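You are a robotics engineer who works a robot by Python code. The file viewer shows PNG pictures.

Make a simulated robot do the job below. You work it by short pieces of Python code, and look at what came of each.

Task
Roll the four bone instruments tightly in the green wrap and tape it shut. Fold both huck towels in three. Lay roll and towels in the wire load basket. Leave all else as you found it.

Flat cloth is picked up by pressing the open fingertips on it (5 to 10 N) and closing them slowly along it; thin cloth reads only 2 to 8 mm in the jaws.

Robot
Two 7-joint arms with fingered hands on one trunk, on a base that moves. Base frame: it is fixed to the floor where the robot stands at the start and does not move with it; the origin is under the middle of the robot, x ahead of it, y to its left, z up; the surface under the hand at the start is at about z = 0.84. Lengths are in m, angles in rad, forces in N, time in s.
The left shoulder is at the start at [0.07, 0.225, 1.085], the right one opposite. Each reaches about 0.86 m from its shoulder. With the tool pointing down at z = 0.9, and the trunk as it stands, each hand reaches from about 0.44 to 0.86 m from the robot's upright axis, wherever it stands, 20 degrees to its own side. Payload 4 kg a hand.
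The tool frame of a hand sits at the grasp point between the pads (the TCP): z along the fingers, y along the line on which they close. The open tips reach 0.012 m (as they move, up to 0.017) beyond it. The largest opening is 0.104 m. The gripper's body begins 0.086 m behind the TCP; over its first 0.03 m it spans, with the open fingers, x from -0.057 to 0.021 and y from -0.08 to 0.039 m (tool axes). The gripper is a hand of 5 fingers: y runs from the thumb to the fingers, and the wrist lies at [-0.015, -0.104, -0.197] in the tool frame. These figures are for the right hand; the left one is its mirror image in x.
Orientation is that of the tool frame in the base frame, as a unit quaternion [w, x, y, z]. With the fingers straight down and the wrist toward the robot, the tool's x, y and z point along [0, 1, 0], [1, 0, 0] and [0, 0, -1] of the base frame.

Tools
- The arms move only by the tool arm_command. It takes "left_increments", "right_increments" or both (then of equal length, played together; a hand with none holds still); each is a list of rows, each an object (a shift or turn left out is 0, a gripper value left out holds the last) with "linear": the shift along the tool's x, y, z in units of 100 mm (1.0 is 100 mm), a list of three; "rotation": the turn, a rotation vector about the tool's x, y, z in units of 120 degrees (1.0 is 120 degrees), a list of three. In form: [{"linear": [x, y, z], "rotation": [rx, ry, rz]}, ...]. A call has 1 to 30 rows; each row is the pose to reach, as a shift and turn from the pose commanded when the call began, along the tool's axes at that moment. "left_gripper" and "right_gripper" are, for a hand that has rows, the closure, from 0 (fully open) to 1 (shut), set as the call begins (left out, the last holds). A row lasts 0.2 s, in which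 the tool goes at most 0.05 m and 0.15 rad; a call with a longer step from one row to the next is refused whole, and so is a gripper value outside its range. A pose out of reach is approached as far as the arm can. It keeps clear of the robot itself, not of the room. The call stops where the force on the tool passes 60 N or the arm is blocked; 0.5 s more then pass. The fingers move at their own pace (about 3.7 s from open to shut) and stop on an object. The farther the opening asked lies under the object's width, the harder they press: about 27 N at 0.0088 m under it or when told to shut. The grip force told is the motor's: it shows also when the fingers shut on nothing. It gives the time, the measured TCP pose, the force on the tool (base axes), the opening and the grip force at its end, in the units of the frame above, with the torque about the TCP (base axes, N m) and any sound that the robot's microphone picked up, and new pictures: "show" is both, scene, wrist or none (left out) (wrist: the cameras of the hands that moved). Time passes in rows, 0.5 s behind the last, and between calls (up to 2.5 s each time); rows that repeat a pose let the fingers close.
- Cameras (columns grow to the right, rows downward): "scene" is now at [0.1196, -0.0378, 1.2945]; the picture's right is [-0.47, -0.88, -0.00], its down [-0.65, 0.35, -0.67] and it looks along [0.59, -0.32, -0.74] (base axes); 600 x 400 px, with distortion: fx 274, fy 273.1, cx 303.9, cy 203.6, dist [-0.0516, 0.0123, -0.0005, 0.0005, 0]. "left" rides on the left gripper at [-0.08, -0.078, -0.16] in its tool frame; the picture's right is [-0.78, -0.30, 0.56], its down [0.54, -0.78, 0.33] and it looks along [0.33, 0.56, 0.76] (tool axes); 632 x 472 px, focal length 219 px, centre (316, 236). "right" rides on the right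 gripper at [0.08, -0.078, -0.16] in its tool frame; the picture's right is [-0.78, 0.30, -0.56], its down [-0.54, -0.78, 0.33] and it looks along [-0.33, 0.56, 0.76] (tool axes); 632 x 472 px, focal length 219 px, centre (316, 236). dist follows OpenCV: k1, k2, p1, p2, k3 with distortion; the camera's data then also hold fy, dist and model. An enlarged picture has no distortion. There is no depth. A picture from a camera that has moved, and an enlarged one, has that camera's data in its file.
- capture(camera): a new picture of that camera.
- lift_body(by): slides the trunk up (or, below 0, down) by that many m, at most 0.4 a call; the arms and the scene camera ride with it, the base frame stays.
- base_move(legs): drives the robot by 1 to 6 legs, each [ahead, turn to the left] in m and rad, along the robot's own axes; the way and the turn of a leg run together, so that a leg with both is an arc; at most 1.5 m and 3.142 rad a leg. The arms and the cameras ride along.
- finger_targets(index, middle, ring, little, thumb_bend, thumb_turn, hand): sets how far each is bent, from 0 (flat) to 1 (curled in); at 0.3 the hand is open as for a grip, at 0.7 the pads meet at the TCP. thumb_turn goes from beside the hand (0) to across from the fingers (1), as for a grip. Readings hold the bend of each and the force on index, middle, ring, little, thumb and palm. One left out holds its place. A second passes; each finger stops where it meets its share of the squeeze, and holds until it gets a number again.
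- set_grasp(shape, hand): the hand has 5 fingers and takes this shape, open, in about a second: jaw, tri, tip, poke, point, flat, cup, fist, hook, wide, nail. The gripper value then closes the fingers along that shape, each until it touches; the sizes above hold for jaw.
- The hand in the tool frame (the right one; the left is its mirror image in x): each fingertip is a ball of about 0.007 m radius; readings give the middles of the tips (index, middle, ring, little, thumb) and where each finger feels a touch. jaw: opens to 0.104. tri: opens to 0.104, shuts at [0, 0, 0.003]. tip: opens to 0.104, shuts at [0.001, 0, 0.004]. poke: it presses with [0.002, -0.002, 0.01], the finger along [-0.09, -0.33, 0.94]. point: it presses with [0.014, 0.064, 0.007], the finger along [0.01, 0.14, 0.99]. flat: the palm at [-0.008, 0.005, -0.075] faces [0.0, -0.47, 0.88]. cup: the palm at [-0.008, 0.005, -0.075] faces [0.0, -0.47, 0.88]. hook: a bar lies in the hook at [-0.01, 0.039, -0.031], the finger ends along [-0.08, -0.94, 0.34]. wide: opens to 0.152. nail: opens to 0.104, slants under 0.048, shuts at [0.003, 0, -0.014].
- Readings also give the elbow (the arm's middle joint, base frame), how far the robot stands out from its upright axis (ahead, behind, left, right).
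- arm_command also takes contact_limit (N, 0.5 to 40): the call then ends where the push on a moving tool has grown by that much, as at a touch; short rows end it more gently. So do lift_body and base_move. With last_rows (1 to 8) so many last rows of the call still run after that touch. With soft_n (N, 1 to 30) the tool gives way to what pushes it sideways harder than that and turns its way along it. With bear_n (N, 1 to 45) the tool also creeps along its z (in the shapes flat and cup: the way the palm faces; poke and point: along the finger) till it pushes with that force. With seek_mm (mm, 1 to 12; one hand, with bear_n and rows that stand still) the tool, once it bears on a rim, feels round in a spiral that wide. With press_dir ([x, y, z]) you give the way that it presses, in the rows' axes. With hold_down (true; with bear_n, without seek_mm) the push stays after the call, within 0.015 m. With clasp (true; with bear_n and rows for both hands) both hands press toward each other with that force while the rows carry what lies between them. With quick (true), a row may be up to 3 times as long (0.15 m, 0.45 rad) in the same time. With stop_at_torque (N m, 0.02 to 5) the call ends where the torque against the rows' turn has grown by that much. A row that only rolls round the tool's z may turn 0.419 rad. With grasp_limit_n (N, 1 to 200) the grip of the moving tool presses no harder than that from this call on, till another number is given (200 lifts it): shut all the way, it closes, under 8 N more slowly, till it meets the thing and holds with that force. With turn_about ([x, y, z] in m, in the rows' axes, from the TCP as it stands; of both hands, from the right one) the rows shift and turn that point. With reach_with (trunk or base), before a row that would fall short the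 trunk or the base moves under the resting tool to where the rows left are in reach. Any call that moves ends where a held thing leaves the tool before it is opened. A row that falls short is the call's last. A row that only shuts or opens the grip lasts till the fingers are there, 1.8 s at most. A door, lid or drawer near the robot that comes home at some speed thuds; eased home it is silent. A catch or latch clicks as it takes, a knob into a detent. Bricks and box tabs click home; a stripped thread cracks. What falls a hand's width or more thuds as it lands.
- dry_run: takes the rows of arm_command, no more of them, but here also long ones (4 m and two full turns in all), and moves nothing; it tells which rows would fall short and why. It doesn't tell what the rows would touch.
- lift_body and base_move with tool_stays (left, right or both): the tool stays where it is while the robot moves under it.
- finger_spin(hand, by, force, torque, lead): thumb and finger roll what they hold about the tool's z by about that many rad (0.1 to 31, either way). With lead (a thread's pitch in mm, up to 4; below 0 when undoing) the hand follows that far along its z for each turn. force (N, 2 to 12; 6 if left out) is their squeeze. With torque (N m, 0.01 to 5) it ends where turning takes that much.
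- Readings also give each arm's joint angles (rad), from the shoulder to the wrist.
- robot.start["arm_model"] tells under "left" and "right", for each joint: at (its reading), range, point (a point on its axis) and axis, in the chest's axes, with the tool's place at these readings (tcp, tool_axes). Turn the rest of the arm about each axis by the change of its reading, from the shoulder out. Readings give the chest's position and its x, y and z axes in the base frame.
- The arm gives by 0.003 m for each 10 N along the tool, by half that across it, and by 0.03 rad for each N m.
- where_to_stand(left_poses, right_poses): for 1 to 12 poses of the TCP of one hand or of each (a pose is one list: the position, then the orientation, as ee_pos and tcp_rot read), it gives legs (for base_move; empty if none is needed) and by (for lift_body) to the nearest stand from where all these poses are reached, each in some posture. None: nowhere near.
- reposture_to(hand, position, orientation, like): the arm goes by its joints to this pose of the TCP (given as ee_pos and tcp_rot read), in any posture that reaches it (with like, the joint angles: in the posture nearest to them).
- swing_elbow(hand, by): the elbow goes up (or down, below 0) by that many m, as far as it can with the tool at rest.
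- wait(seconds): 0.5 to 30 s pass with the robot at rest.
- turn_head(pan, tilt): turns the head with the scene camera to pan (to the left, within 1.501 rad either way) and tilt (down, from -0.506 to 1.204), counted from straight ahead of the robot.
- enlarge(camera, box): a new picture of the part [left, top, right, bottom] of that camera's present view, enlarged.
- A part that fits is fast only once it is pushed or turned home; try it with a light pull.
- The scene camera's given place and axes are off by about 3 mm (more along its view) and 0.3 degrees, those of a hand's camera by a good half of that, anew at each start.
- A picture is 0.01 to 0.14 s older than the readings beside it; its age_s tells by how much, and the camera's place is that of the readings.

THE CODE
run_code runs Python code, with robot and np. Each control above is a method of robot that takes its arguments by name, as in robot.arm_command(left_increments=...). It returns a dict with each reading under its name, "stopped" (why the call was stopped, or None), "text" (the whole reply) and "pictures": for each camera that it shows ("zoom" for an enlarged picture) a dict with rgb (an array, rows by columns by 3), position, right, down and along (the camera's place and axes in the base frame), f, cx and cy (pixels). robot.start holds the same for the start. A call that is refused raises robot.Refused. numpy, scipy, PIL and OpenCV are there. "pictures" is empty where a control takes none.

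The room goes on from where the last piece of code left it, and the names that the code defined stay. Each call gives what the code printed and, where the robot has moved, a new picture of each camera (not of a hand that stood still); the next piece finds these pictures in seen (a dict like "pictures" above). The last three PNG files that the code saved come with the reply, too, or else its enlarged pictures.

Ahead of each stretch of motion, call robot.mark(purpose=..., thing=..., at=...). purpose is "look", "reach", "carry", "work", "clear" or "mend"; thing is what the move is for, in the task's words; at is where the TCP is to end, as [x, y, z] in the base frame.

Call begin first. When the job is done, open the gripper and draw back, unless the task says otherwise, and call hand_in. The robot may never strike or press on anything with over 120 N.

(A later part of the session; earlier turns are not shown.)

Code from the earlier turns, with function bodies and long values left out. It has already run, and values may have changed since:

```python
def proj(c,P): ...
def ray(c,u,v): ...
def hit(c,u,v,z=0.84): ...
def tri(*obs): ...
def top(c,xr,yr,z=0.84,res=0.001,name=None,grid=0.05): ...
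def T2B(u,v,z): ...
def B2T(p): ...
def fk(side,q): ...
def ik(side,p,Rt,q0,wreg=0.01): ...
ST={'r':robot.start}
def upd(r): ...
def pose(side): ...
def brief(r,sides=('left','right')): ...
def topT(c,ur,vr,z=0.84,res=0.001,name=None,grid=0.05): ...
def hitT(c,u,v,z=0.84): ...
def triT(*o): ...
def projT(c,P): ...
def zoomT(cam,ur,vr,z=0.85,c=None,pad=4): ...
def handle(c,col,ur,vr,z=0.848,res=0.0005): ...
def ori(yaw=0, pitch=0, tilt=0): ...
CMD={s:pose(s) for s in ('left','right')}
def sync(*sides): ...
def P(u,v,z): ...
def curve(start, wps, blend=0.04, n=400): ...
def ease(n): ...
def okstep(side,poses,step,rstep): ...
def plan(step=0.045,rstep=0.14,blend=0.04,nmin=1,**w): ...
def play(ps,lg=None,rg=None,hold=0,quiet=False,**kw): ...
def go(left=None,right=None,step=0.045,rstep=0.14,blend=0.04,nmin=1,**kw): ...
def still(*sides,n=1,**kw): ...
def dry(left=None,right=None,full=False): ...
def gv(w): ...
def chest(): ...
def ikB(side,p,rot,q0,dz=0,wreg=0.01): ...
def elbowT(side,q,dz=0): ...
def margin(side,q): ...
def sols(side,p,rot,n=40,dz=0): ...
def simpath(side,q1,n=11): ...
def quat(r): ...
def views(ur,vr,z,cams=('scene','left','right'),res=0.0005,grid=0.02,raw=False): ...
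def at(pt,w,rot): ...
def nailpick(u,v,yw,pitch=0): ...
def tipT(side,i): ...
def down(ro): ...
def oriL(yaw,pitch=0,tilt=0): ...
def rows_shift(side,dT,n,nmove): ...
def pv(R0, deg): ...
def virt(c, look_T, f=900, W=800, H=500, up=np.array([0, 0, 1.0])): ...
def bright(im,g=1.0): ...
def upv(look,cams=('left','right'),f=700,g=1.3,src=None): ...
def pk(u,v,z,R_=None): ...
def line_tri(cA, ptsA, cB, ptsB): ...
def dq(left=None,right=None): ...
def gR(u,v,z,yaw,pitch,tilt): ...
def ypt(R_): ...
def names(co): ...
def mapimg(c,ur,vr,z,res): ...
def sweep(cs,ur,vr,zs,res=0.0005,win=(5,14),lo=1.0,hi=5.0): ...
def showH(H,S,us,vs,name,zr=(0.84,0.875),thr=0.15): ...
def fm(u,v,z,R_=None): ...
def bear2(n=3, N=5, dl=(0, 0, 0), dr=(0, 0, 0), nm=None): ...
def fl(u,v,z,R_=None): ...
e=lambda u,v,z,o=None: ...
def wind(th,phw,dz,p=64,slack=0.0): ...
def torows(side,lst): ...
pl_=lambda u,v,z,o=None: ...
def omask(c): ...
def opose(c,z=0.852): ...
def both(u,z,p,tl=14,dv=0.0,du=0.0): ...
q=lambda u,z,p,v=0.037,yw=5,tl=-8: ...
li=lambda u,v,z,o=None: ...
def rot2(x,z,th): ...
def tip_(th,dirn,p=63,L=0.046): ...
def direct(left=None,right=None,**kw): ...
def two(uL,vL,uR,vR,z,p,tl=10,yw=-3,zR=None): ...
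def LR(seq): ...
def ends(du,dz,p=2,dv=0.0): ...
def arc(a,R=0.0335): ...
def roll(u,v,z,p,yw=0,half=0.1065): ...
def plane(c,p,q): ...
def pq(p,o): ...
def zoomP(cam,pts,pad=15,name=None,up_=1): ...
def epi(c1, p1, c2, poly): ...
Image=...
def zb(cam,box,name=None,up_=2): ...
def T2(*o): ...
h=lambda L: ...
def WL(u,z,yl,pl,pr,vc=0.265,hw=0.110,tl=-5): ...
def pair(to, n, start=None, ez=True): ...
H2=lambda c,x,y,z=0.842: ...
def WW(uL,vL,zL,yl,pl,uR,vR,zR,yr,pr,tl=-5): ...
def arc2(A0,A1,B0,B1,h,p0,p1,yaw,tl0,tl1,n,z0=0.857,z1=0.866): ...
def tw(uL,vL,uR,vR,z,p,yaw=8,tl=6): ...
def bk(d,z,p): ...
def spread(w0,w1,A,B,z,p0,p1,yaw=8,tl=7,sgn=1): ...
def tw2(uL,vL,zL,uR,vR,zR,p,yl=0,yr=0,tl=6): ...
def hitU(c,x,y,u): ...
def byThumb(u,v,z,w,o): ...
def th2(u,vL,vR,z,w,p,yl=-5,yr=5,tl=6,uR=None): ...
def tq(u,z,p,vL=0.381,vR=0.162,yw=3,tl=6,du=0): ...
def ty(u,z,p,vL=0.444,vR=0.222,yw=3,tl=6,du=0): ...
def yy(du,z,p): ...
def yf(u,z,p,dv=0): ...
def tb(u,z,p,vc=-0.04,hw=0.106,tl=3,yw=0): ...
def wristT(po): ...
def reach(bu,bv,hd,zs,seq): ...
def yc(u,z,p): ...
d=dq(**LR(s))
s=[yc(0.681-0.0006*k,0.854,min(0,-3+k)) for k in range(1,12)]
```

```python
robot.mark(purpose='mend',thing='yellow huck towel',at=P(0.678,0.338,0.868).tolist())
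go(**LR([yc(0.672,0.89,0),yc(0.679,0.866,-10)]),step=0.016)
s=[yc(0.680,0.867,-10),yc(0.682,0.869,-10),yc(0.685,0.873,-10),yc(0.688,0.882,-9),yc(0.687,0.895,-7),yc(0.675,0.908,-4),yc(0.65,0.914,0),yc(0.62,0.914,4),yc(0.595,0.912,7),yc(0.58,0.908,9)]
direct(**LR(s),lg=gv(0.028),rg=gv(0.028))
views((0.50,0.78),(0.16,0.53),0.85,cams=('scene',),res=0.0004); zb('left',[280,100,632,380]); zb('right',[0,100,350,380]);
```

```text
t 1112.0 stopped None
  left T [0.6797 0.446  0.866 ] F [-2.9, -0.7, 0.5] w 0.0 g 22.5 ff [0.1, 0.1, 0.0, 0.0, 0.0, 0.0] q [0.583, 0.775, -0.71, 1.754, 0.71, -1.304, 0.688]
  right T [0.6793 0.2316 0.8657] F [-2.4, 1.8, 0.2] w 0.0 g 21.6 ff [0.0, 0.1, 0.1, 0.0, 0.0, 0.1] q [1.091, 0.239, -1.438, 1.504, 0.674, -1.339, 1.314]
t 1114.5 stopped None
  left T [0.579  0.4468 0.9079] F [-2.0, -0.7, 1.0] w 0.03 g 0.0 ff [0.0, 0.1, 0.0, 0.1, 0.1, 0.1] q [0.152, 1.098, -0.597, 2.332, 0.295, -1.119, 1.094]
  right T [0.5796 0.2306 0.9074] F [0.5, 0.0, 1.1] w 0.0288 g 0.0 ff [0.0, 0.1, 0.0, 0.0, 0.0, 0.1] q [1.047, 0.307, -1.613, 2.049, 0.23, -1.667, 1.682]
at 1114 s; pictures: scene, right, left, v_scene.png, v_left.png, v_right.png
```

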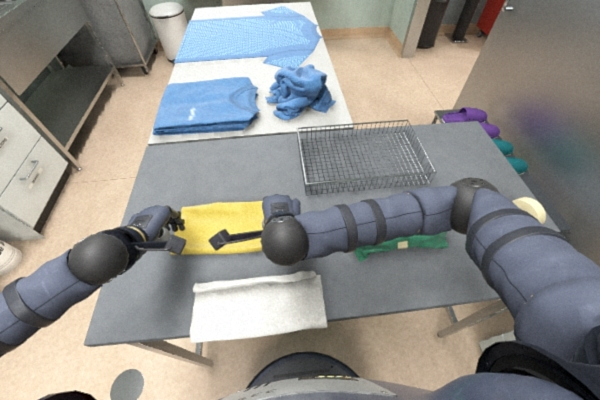

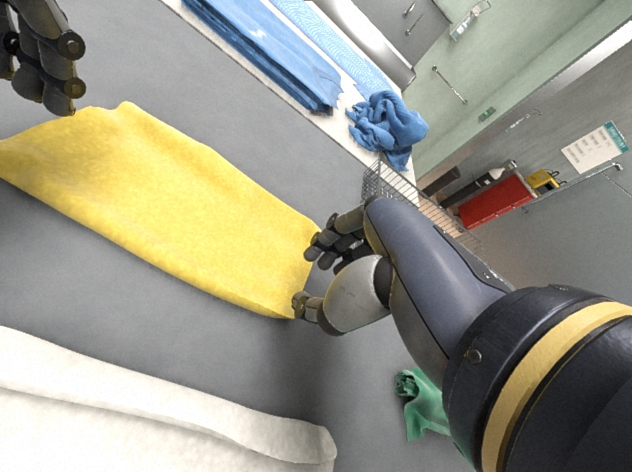

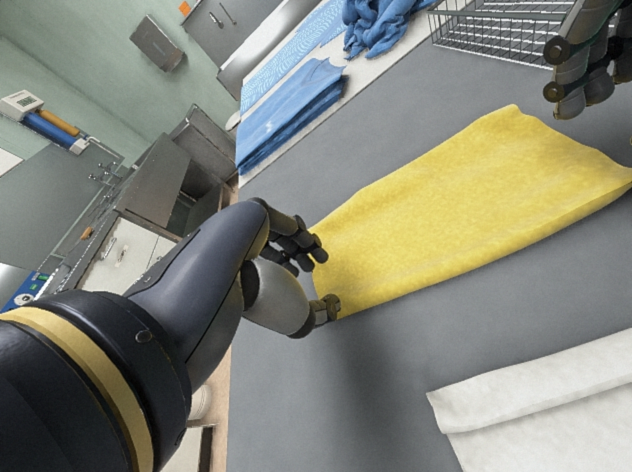

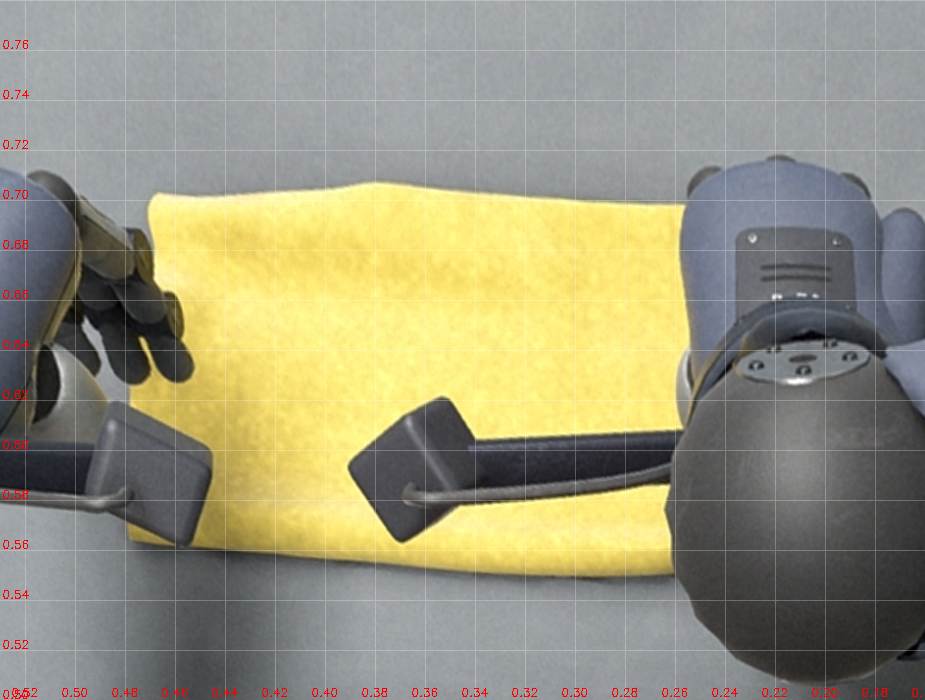

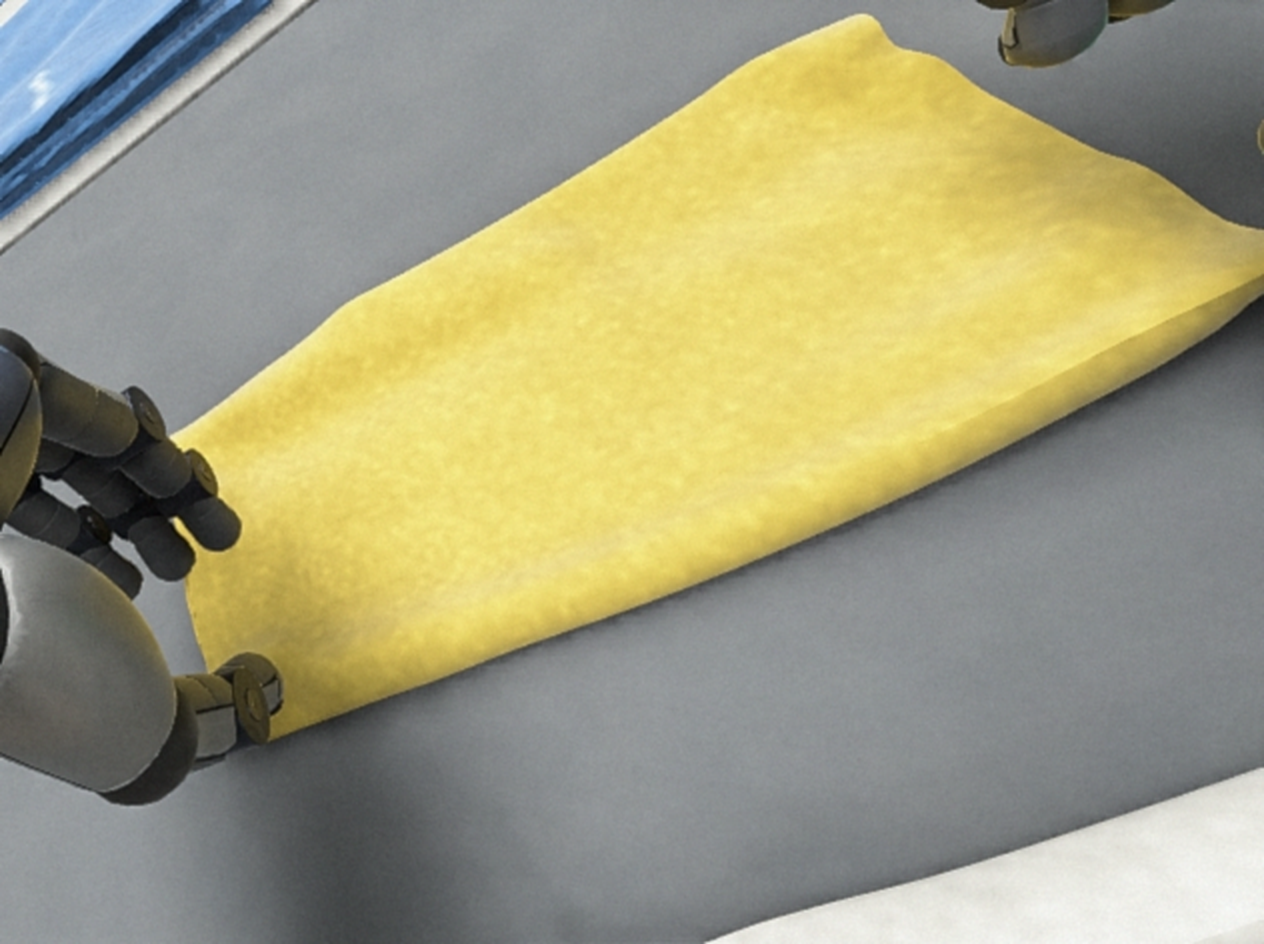

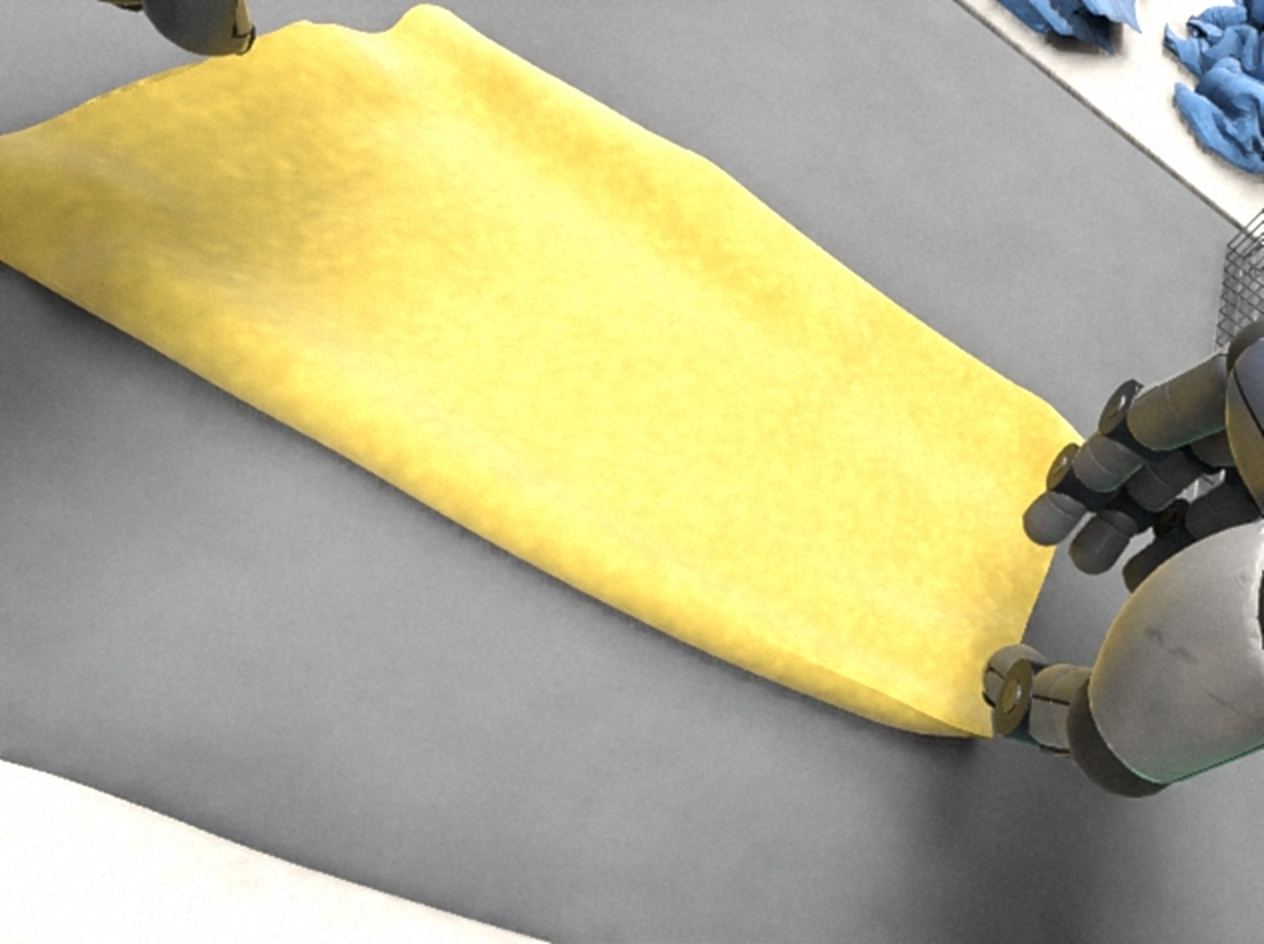

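```python
c=robot.capture(camera='scene')['pictures']['scene']
im=Image.fromarray(c['rgb']); im.resize((1200,800),Image.LANCZOS).save('a_scene.png')
for cam in ('left','right'):
    c=robot.capture(camera=cam)['pictures'][cam]
    im=Image.fromarray(c['rgb']); im.resize((1264,944),Image.LANCZOS).save(f'a_{cam}.png')
brief(ST['r'])
```

```text
t 1114.5 stopped None
  left T [0.579  0.4468 0.9079] F [-2.0, -0.7, 1.0] w 0.03 g 0.0 ff [0.0, 0.1, 0.0, 0.1, 0.1, 0.1] q [0.152, 1.098, -0.597, 2.332, 0.295, -1.119, 1.094]
  right T [0.5796 0.2306 0.9074] F [0.5, 0.0, 1.1] w 0.0288 g 0.0 ff [0.0, 0.1, 0.0, 0.0, 0.0, 0.1] q [1.047, 0.307, -1.613, 2.049, 0.23, -1.667, 1.682]
at 1114 s; pictures: a_scene.png, a_left.png, a_right.png
```

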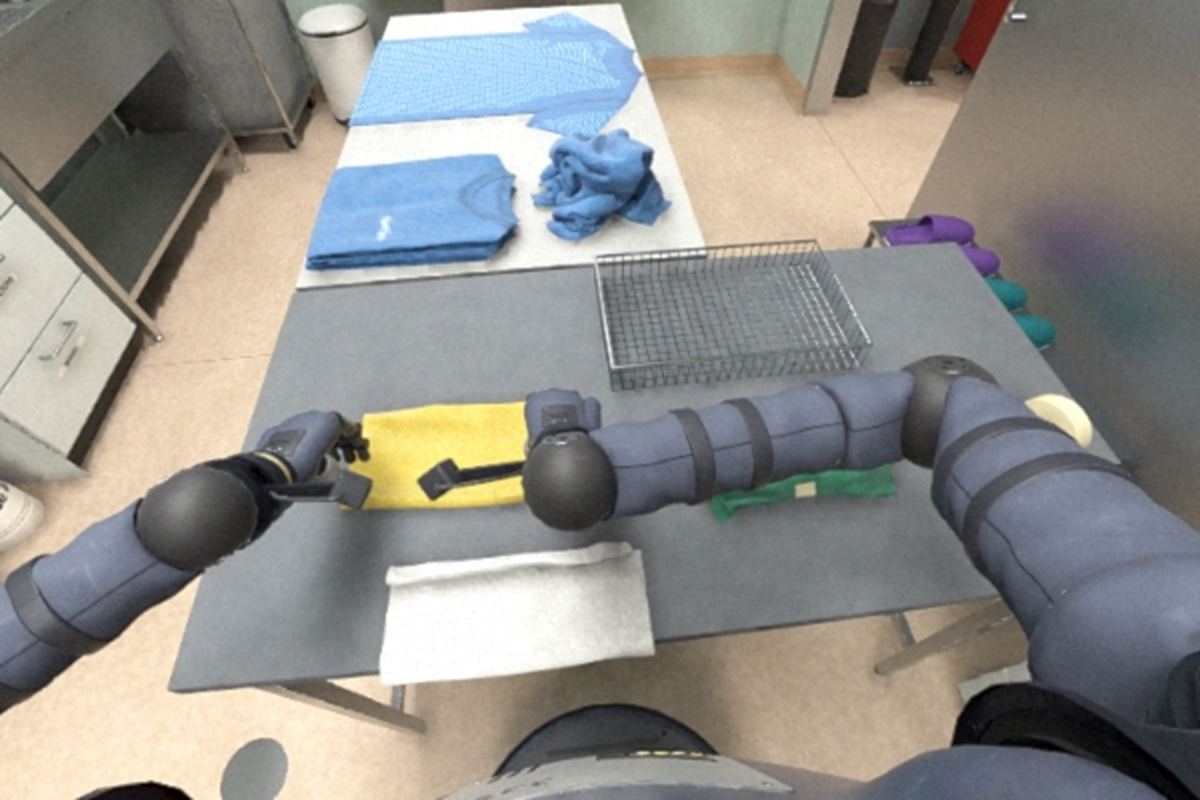

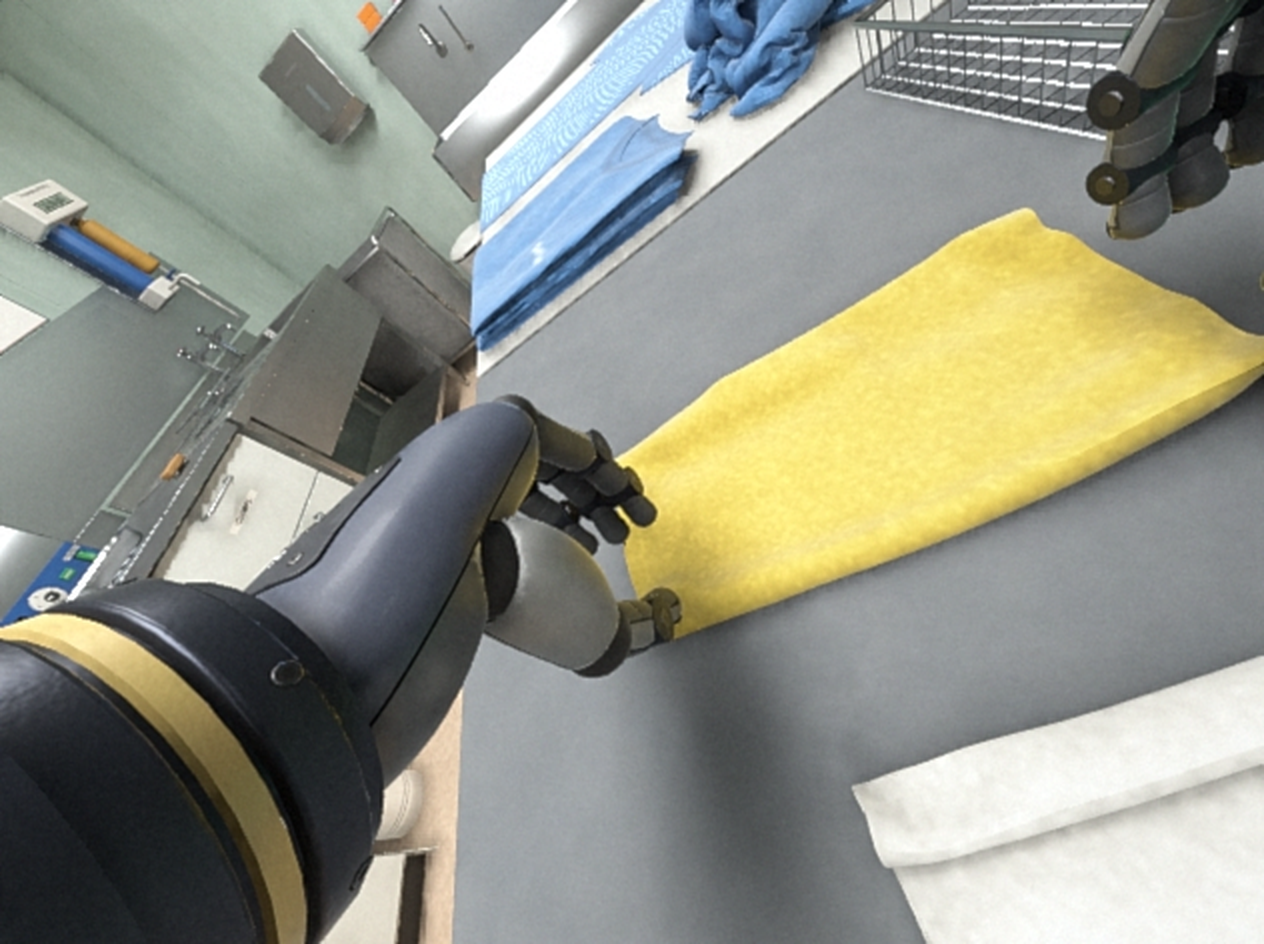

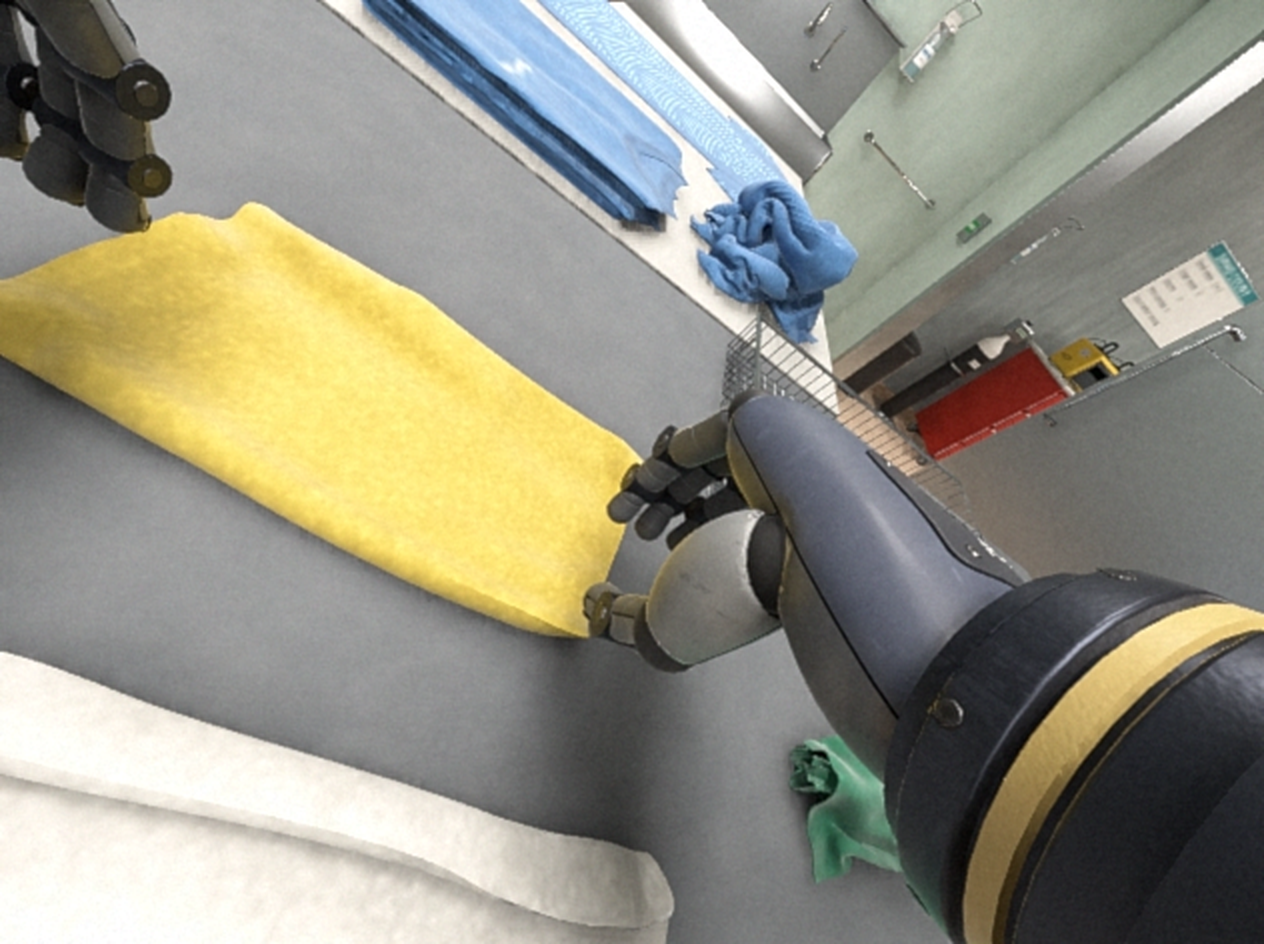

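```python
views((0.50,0.74),(0.16,0.52),0.85,cams=('scene','left','right'),res=0.0004)
```

```text
at 1114 s; pictures: v_scene.png, v_left.png, v_right.png
```

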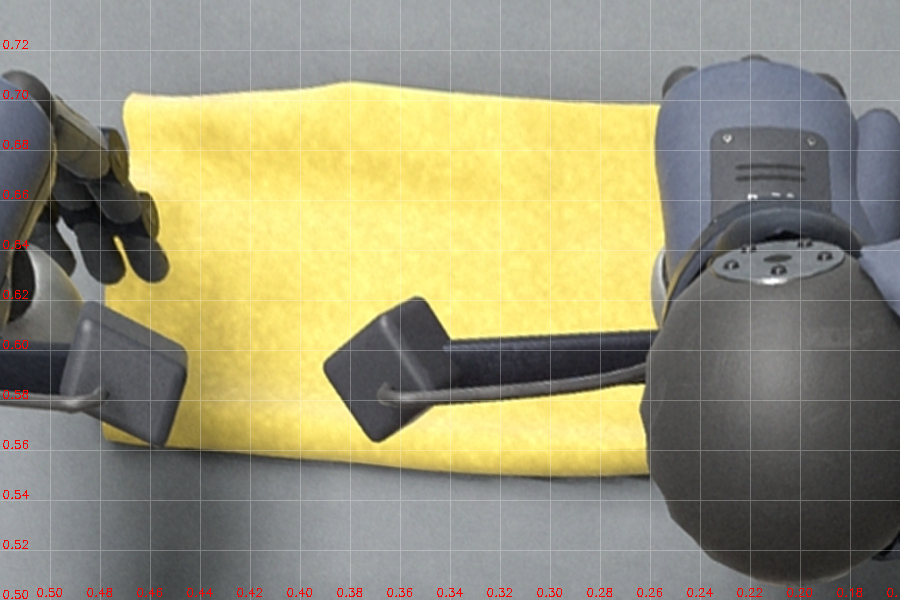

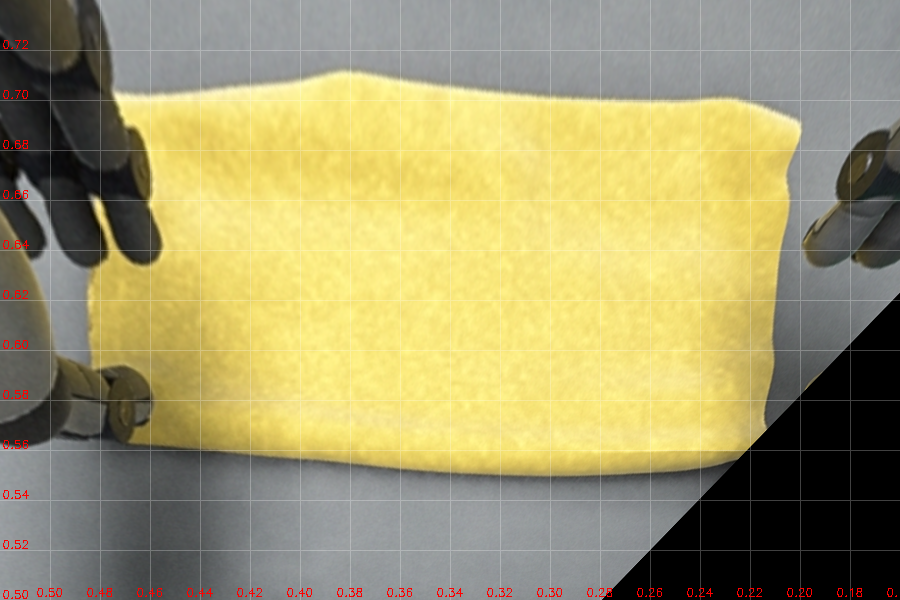

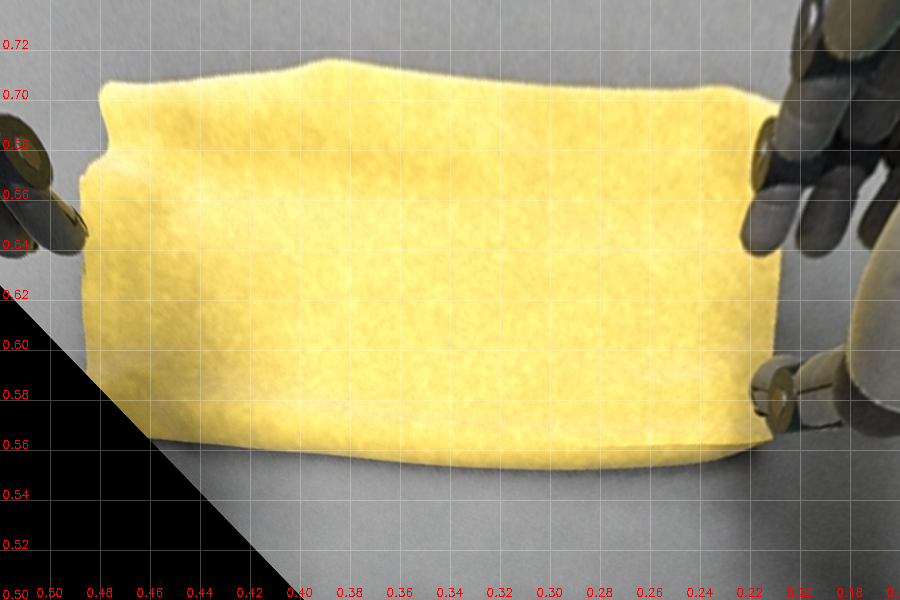

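```python
def yd(du,z,p): return (P(0.582+du,0.446,z),ori(0,p,4)),(P(0.574+du,0.237,z),ori(0,p,-4))
seq=[yd(0,0.888,5),yd(0,0.859,2.5)]
print(dq(**LR(seq)))
robot.mark(purpose='reach',thing='yellow huck towel, near fold',at=list(P(0.582,0.446,0.853)))
r=go(**LR(seq),lg=gv(0.053),rg=gv(0.053),nmin=7,blend=0.01)
r=still('left','right',n=5,bear_n=7)
sync()
for s in ('left','right'): print(s,[np.round(tipT(s,i),4) for i in (0,1,4)], r[s+'_mean force'])
views((0.50,0.74),(0.16,0.52),0.85,cams=('left','right'),raw=True)
```

```text
every row is in reach
t 1116.4 stopped None
  left T [0.5823 0.4459 0.8586] F [-2.4, -1.1, 0.7] w 0.0524 g 0.1 ff [0.1, 0.0, 0.0, 0.0, 0.0, 0.1] q [0.182, 1.018, -0.656, 2.192, 0.356, -1.1, 1.016]
  right T [0.5745 0.2368 0.8591] F [-2.1, 0.0, 1.1] w 0.0516 g 0.1 ff [0.0, 0.0, 0.0, 0.0, 0.0, 0.1] q [0.988, 0.297, -1.623, 1.936, 0.278, -1.559, 1.674]
t 1117.7 stopped None
  left T [0.5832 0.4453 0.8536] F [-2.8, -0.2, 9.0] w 0.0528 g 0.0 ff [0.0, 0.0, 0.0, 0.0, 7.6, 0.0] q [0.178, 1.005, -0.661, 2.175, 0.346, -1.087, 1.012]
  right T [0.5746 0.2373 0.8535] F [-2.5, 0.4, 5.3] w 0.052 g 0.1 ff [0.0, 0.0, 0.0, 0.0, 0.1, 0.0] q [0.979, 0.288, -1.632, 1.918, 0.26, -1.553, 1.674]
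left [array([0.6178, 0.4387, 0.8523]), array([0.6162, 0.4553, 0.8496]), array([0.5491, 0.4451, 0.8493])] [-2.13, -0.81, 4.02]
right [array([0.6085, 0.2432, 0.852 ]), array([0.6093, 0.2267, 0.8506]), array([0.5406, 0.237 , 0.849 ])] [-2.45, 0.08, 2.67]
at 1118 s; pictures: scene, right, left, v_left.png, v_right.png
```

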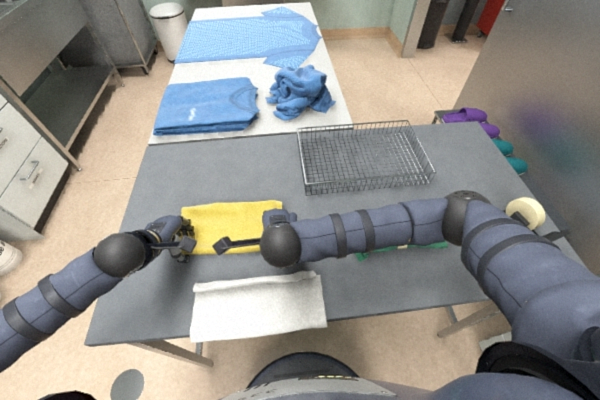

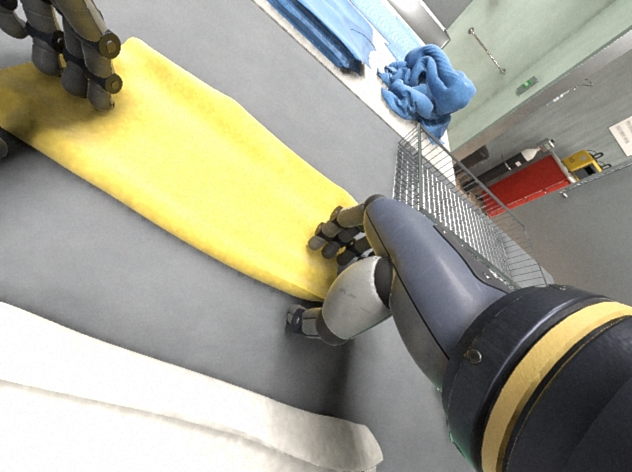

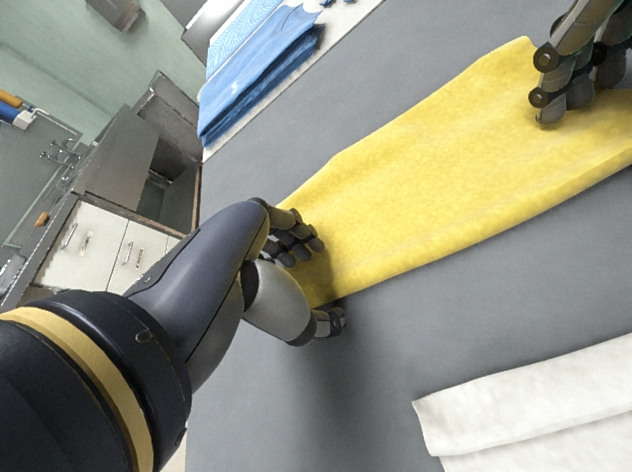

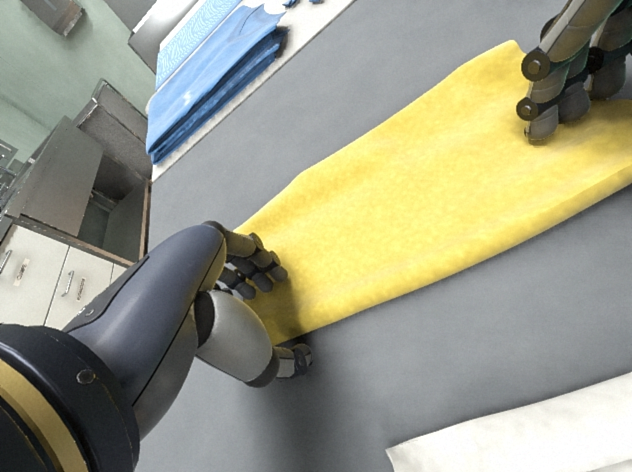

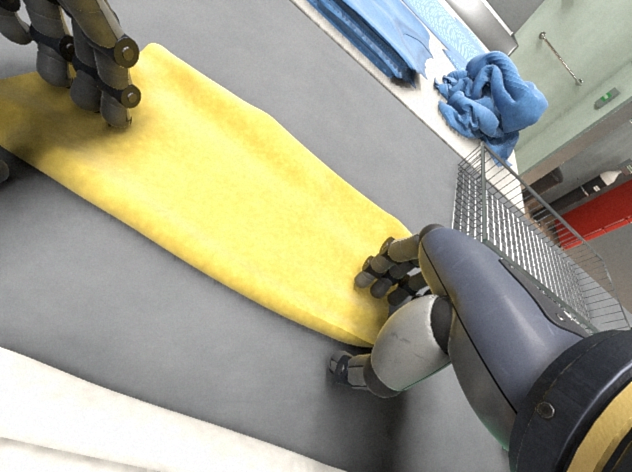

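```python
robot.mark(purpose='reach',thing='yellow huck towel, near fold',at=list(P(0.582,0.446,0.853)))
a0,b0=CMD['left'],CMD['right']
rows=[((a0[0],ori(0,p,4)),(b0[0],ori(0,p,-4))) for p in [2,1.5]+[1.2]*15]
r=play(LR(rows),lg=1,rg=1,bear_n=6,grasp_limit_n=7)
sync()
for s in ('left','right'): print(s,[np.round(tipT(s,i),4) for i in (0,1,4)], r.get(s+'_mean force'))
views((0.50,0.74),(0.16,0.52),0.85,cams=('left','right'),raw=True)
```

```text
t 1121.3 stopped None
  left T [0.5826 0.4446 0.8548] F [-4.6, -1.0, 5.2] w 0.0 g 6.7 ff [0.1, 0.0, 0.0, 0.0, 0.1, 0.0] q [0.194, 1.002, -0.66, 2.171, 0.379, -1.11, 1.005]
  right T [0.5749 0.2382 0.8547] F [0.6, -0.1, 6.0] w 0.0 g 7.0 ff [0.0, 0.0, 0.0, 0.0, 0.0, 0.1] q [0.983, 0.291, -1.607, 1.909, 0.307, -1.541, 1.653]
left [array([0.5879, 0.4378, 0.8501]), array([0.5868, 0.4559, 0.8504]), array([0.5718, 0.4443, 0.8505])] [-2.61, -0.85, 6.44]
right [array([0.5788, 0.2455, 0.8507]), array([0.5829, 0.2275, 0.8499]), array([0.5623, 0.238 , 0.8495])] [0.54, 0.6, 5.91]
at 1121 s; pictures: scene, right, left, v_left.png, v_right.png
```

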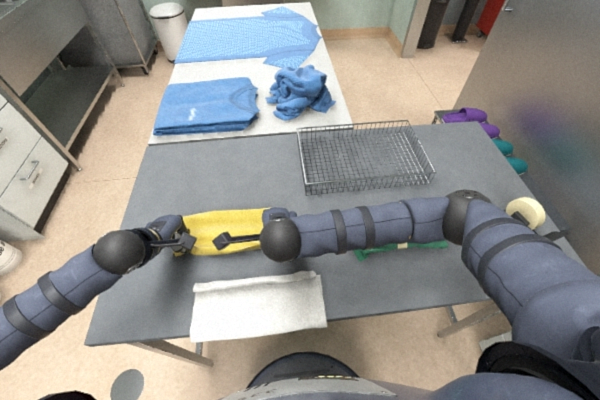

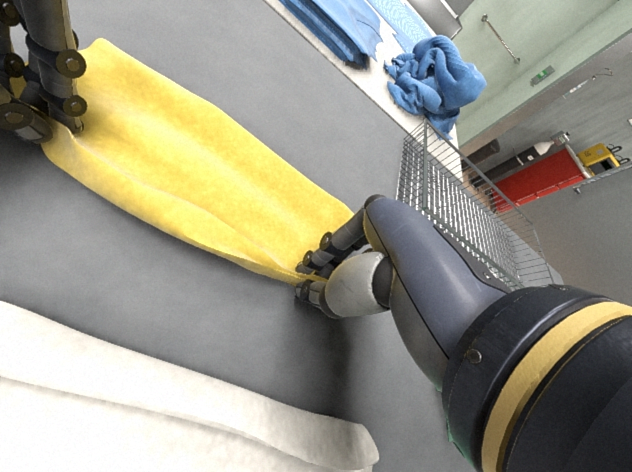

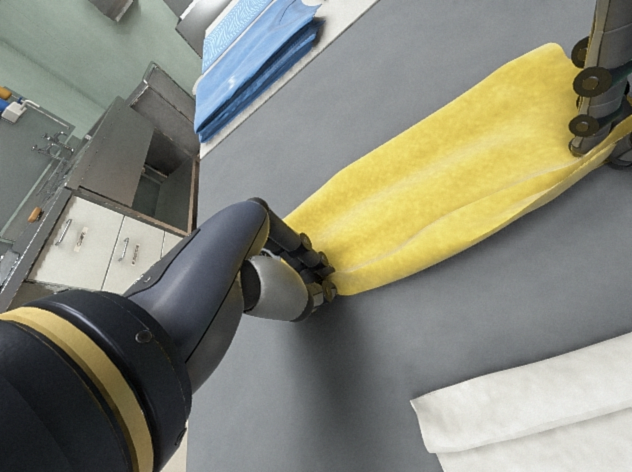

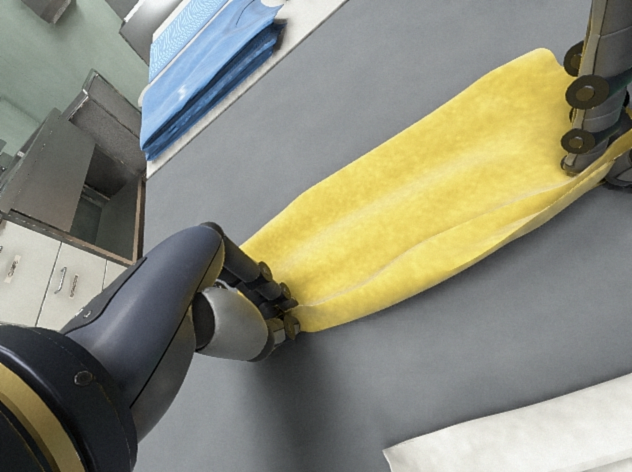

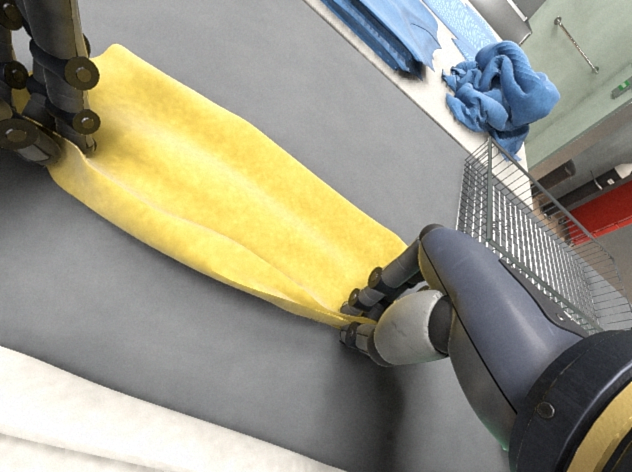

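```python
robot.mark(purpose='carry',thing='yellow huck towel',at=list(P(0.60,0.446,0.92)))
a0,b0=CMD['left'],CMD['right']
r=still('left','right',n=2,lg=1,rg=1,grasp_limit_n=22)
def ye(du,z,p): return (P(0.582+du,0.445,z),ori(0,p,4)),(P(0.575+du,0.237,z),ori(0,p,-4))
seq=[ye(0,0.87,2),ye(0.012,0.915,6)]
r=go(**LR(seq),nmin=5,blend=0.01)
views((0.50,0.72),(0.16,0.52),0.87,cams=('scene','left','right'),raw=True)
```

```text
t 1122.2 stopped None
  left T [0.5828 0.4443 0.8549] F [-3.5, -2.8, 6.2] w 0.0 g 22.1 ff [0.0, 0.0, 0.0, 0.1, 0.1, 0.1] q [0.194, 1.002, -0.66, 2.171, 0.379, -1.11, 1.005]
  right T [0.5749 0.2377 0.854 ] F [0.6, -0.3, 5.3] w 0.0 g 22.0 ff [0.0, 0.0, 0.0, 0.0, 0.1, 0.0] q [0.981, 0.293, -1.607, 1.909, 0.307, -1.539, 1.653]
t 1123.6 stopped None
  left T [0.5941 0.4455 0.9126] F [-2.3, -0.2, 0.5] w 0.0 g 22.4 ff [0.0, 0.0, 0.1, 0.0, 0.1, 0.0] q [0.251, 1.047, -0.6, 2.278, 0.424, -1.187, 1.007]
  right T [0.5871 0.2371 0.9116] F [-1.8, 1.8, -1.6] w 0.0 g 21.5 ff [0.0, 0.1, 0.1, 0.0, 0.1, 0.0] q [1.061, 0.288, -1.562, 2.002, 0.321, -1.651, 1.637]
at 1124 s; pictures: scene, right, left, v_scene.png, v_left.png, v_right.png
```

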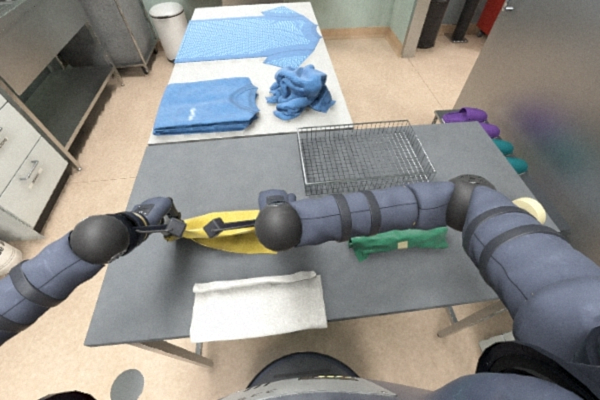

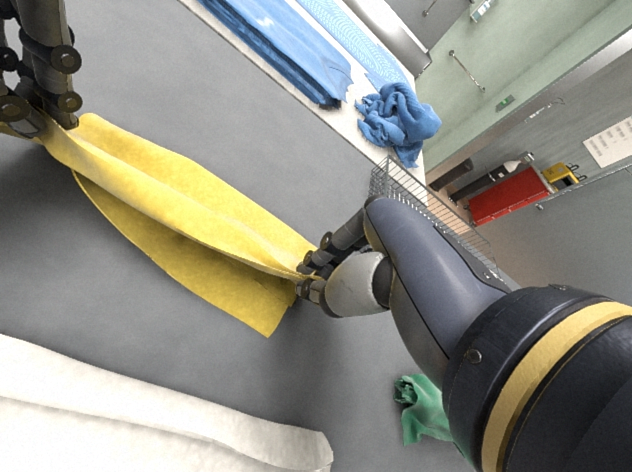

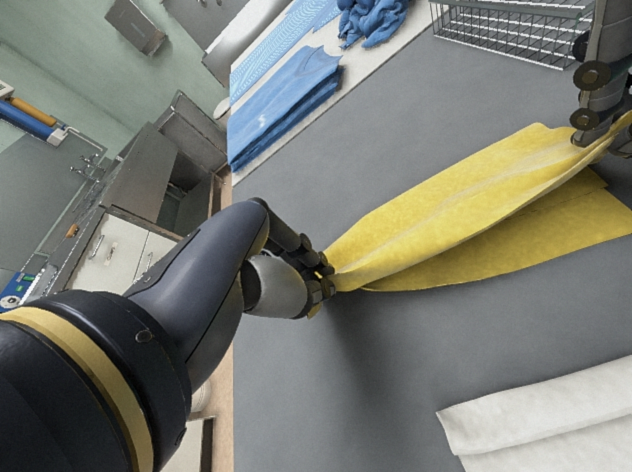

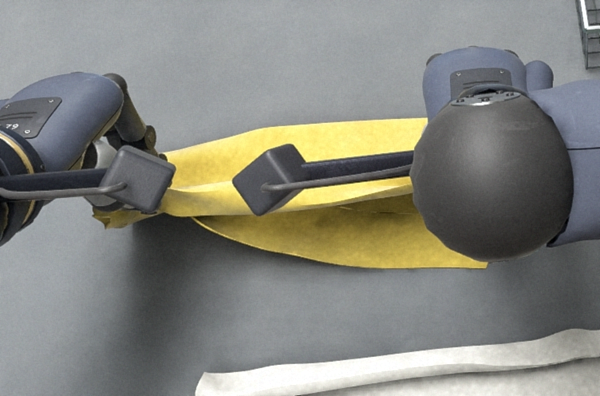

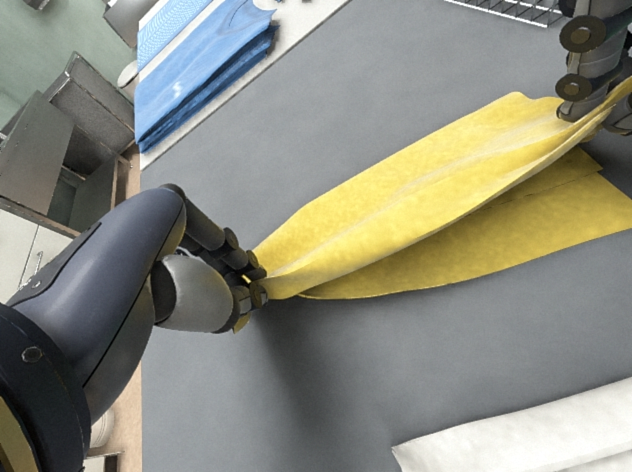

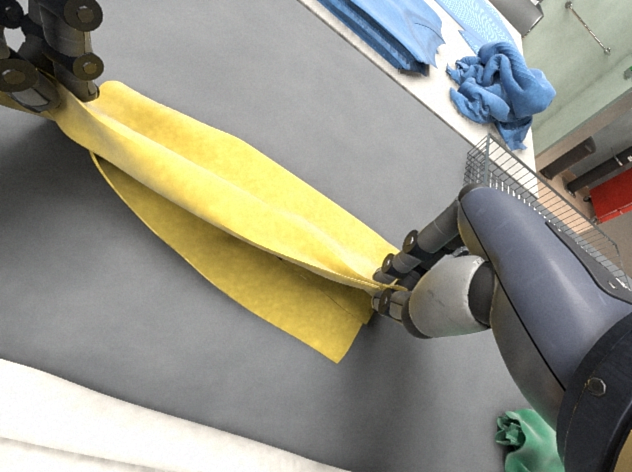

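```python
views((0.48,0.72),(0.16,0.52),0.842,cams=('scene','left','right'),res=0.0004)
```

```text
at 1124 s; pictures: v_scene.png, v_left.png, v_right.png
```

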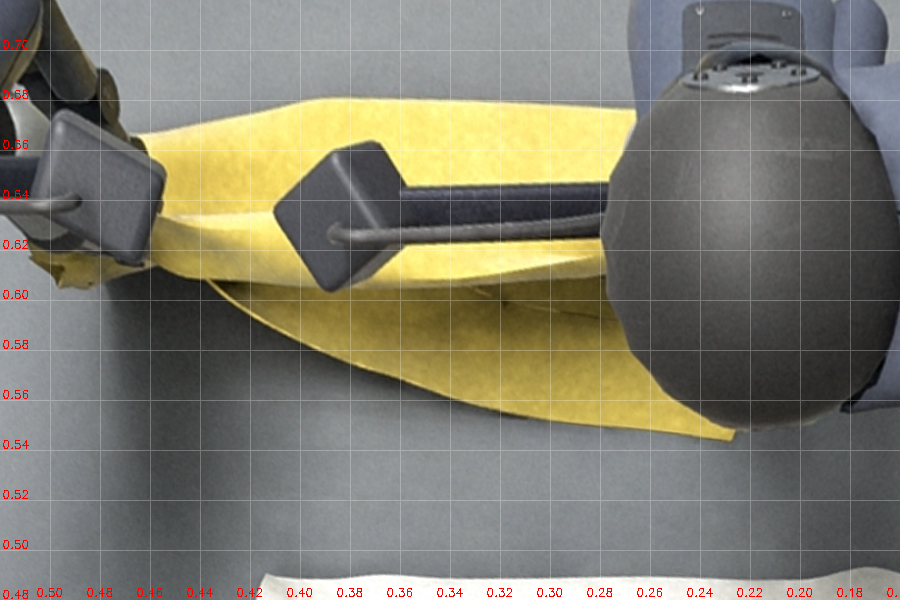

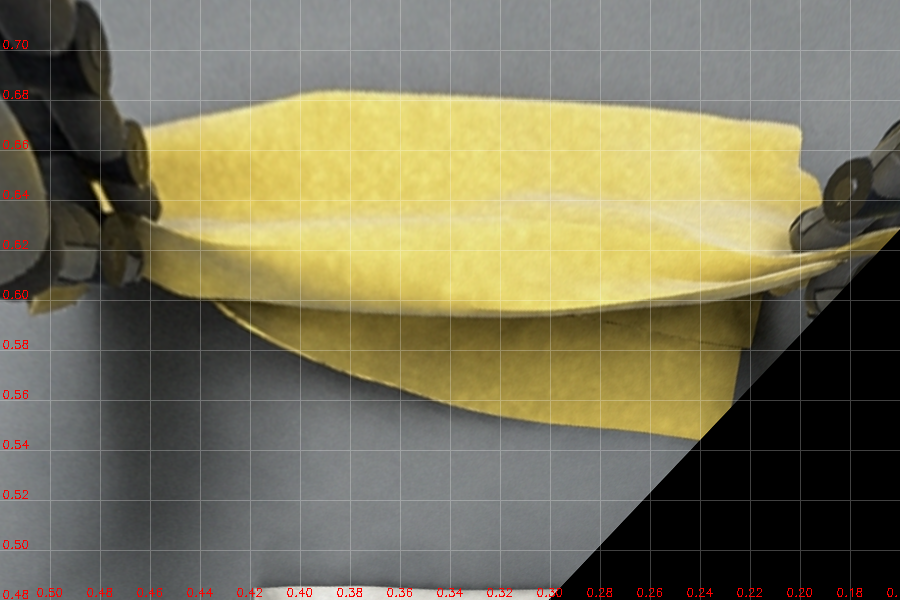

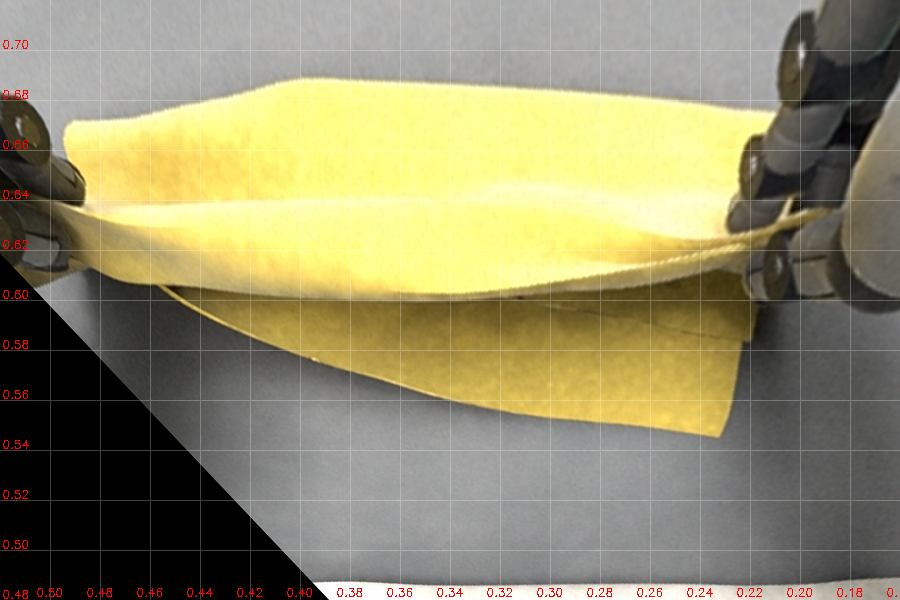

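```python
zb('right',[0,40,170,220],name='z1.png'); zb('left',[470,70,632,260],name='z2.png'); zb('right',[200,200,380,350],name='z3.png')
```

```text
at 1124 s; pictures: z1.png, z2.png, z3.png
```

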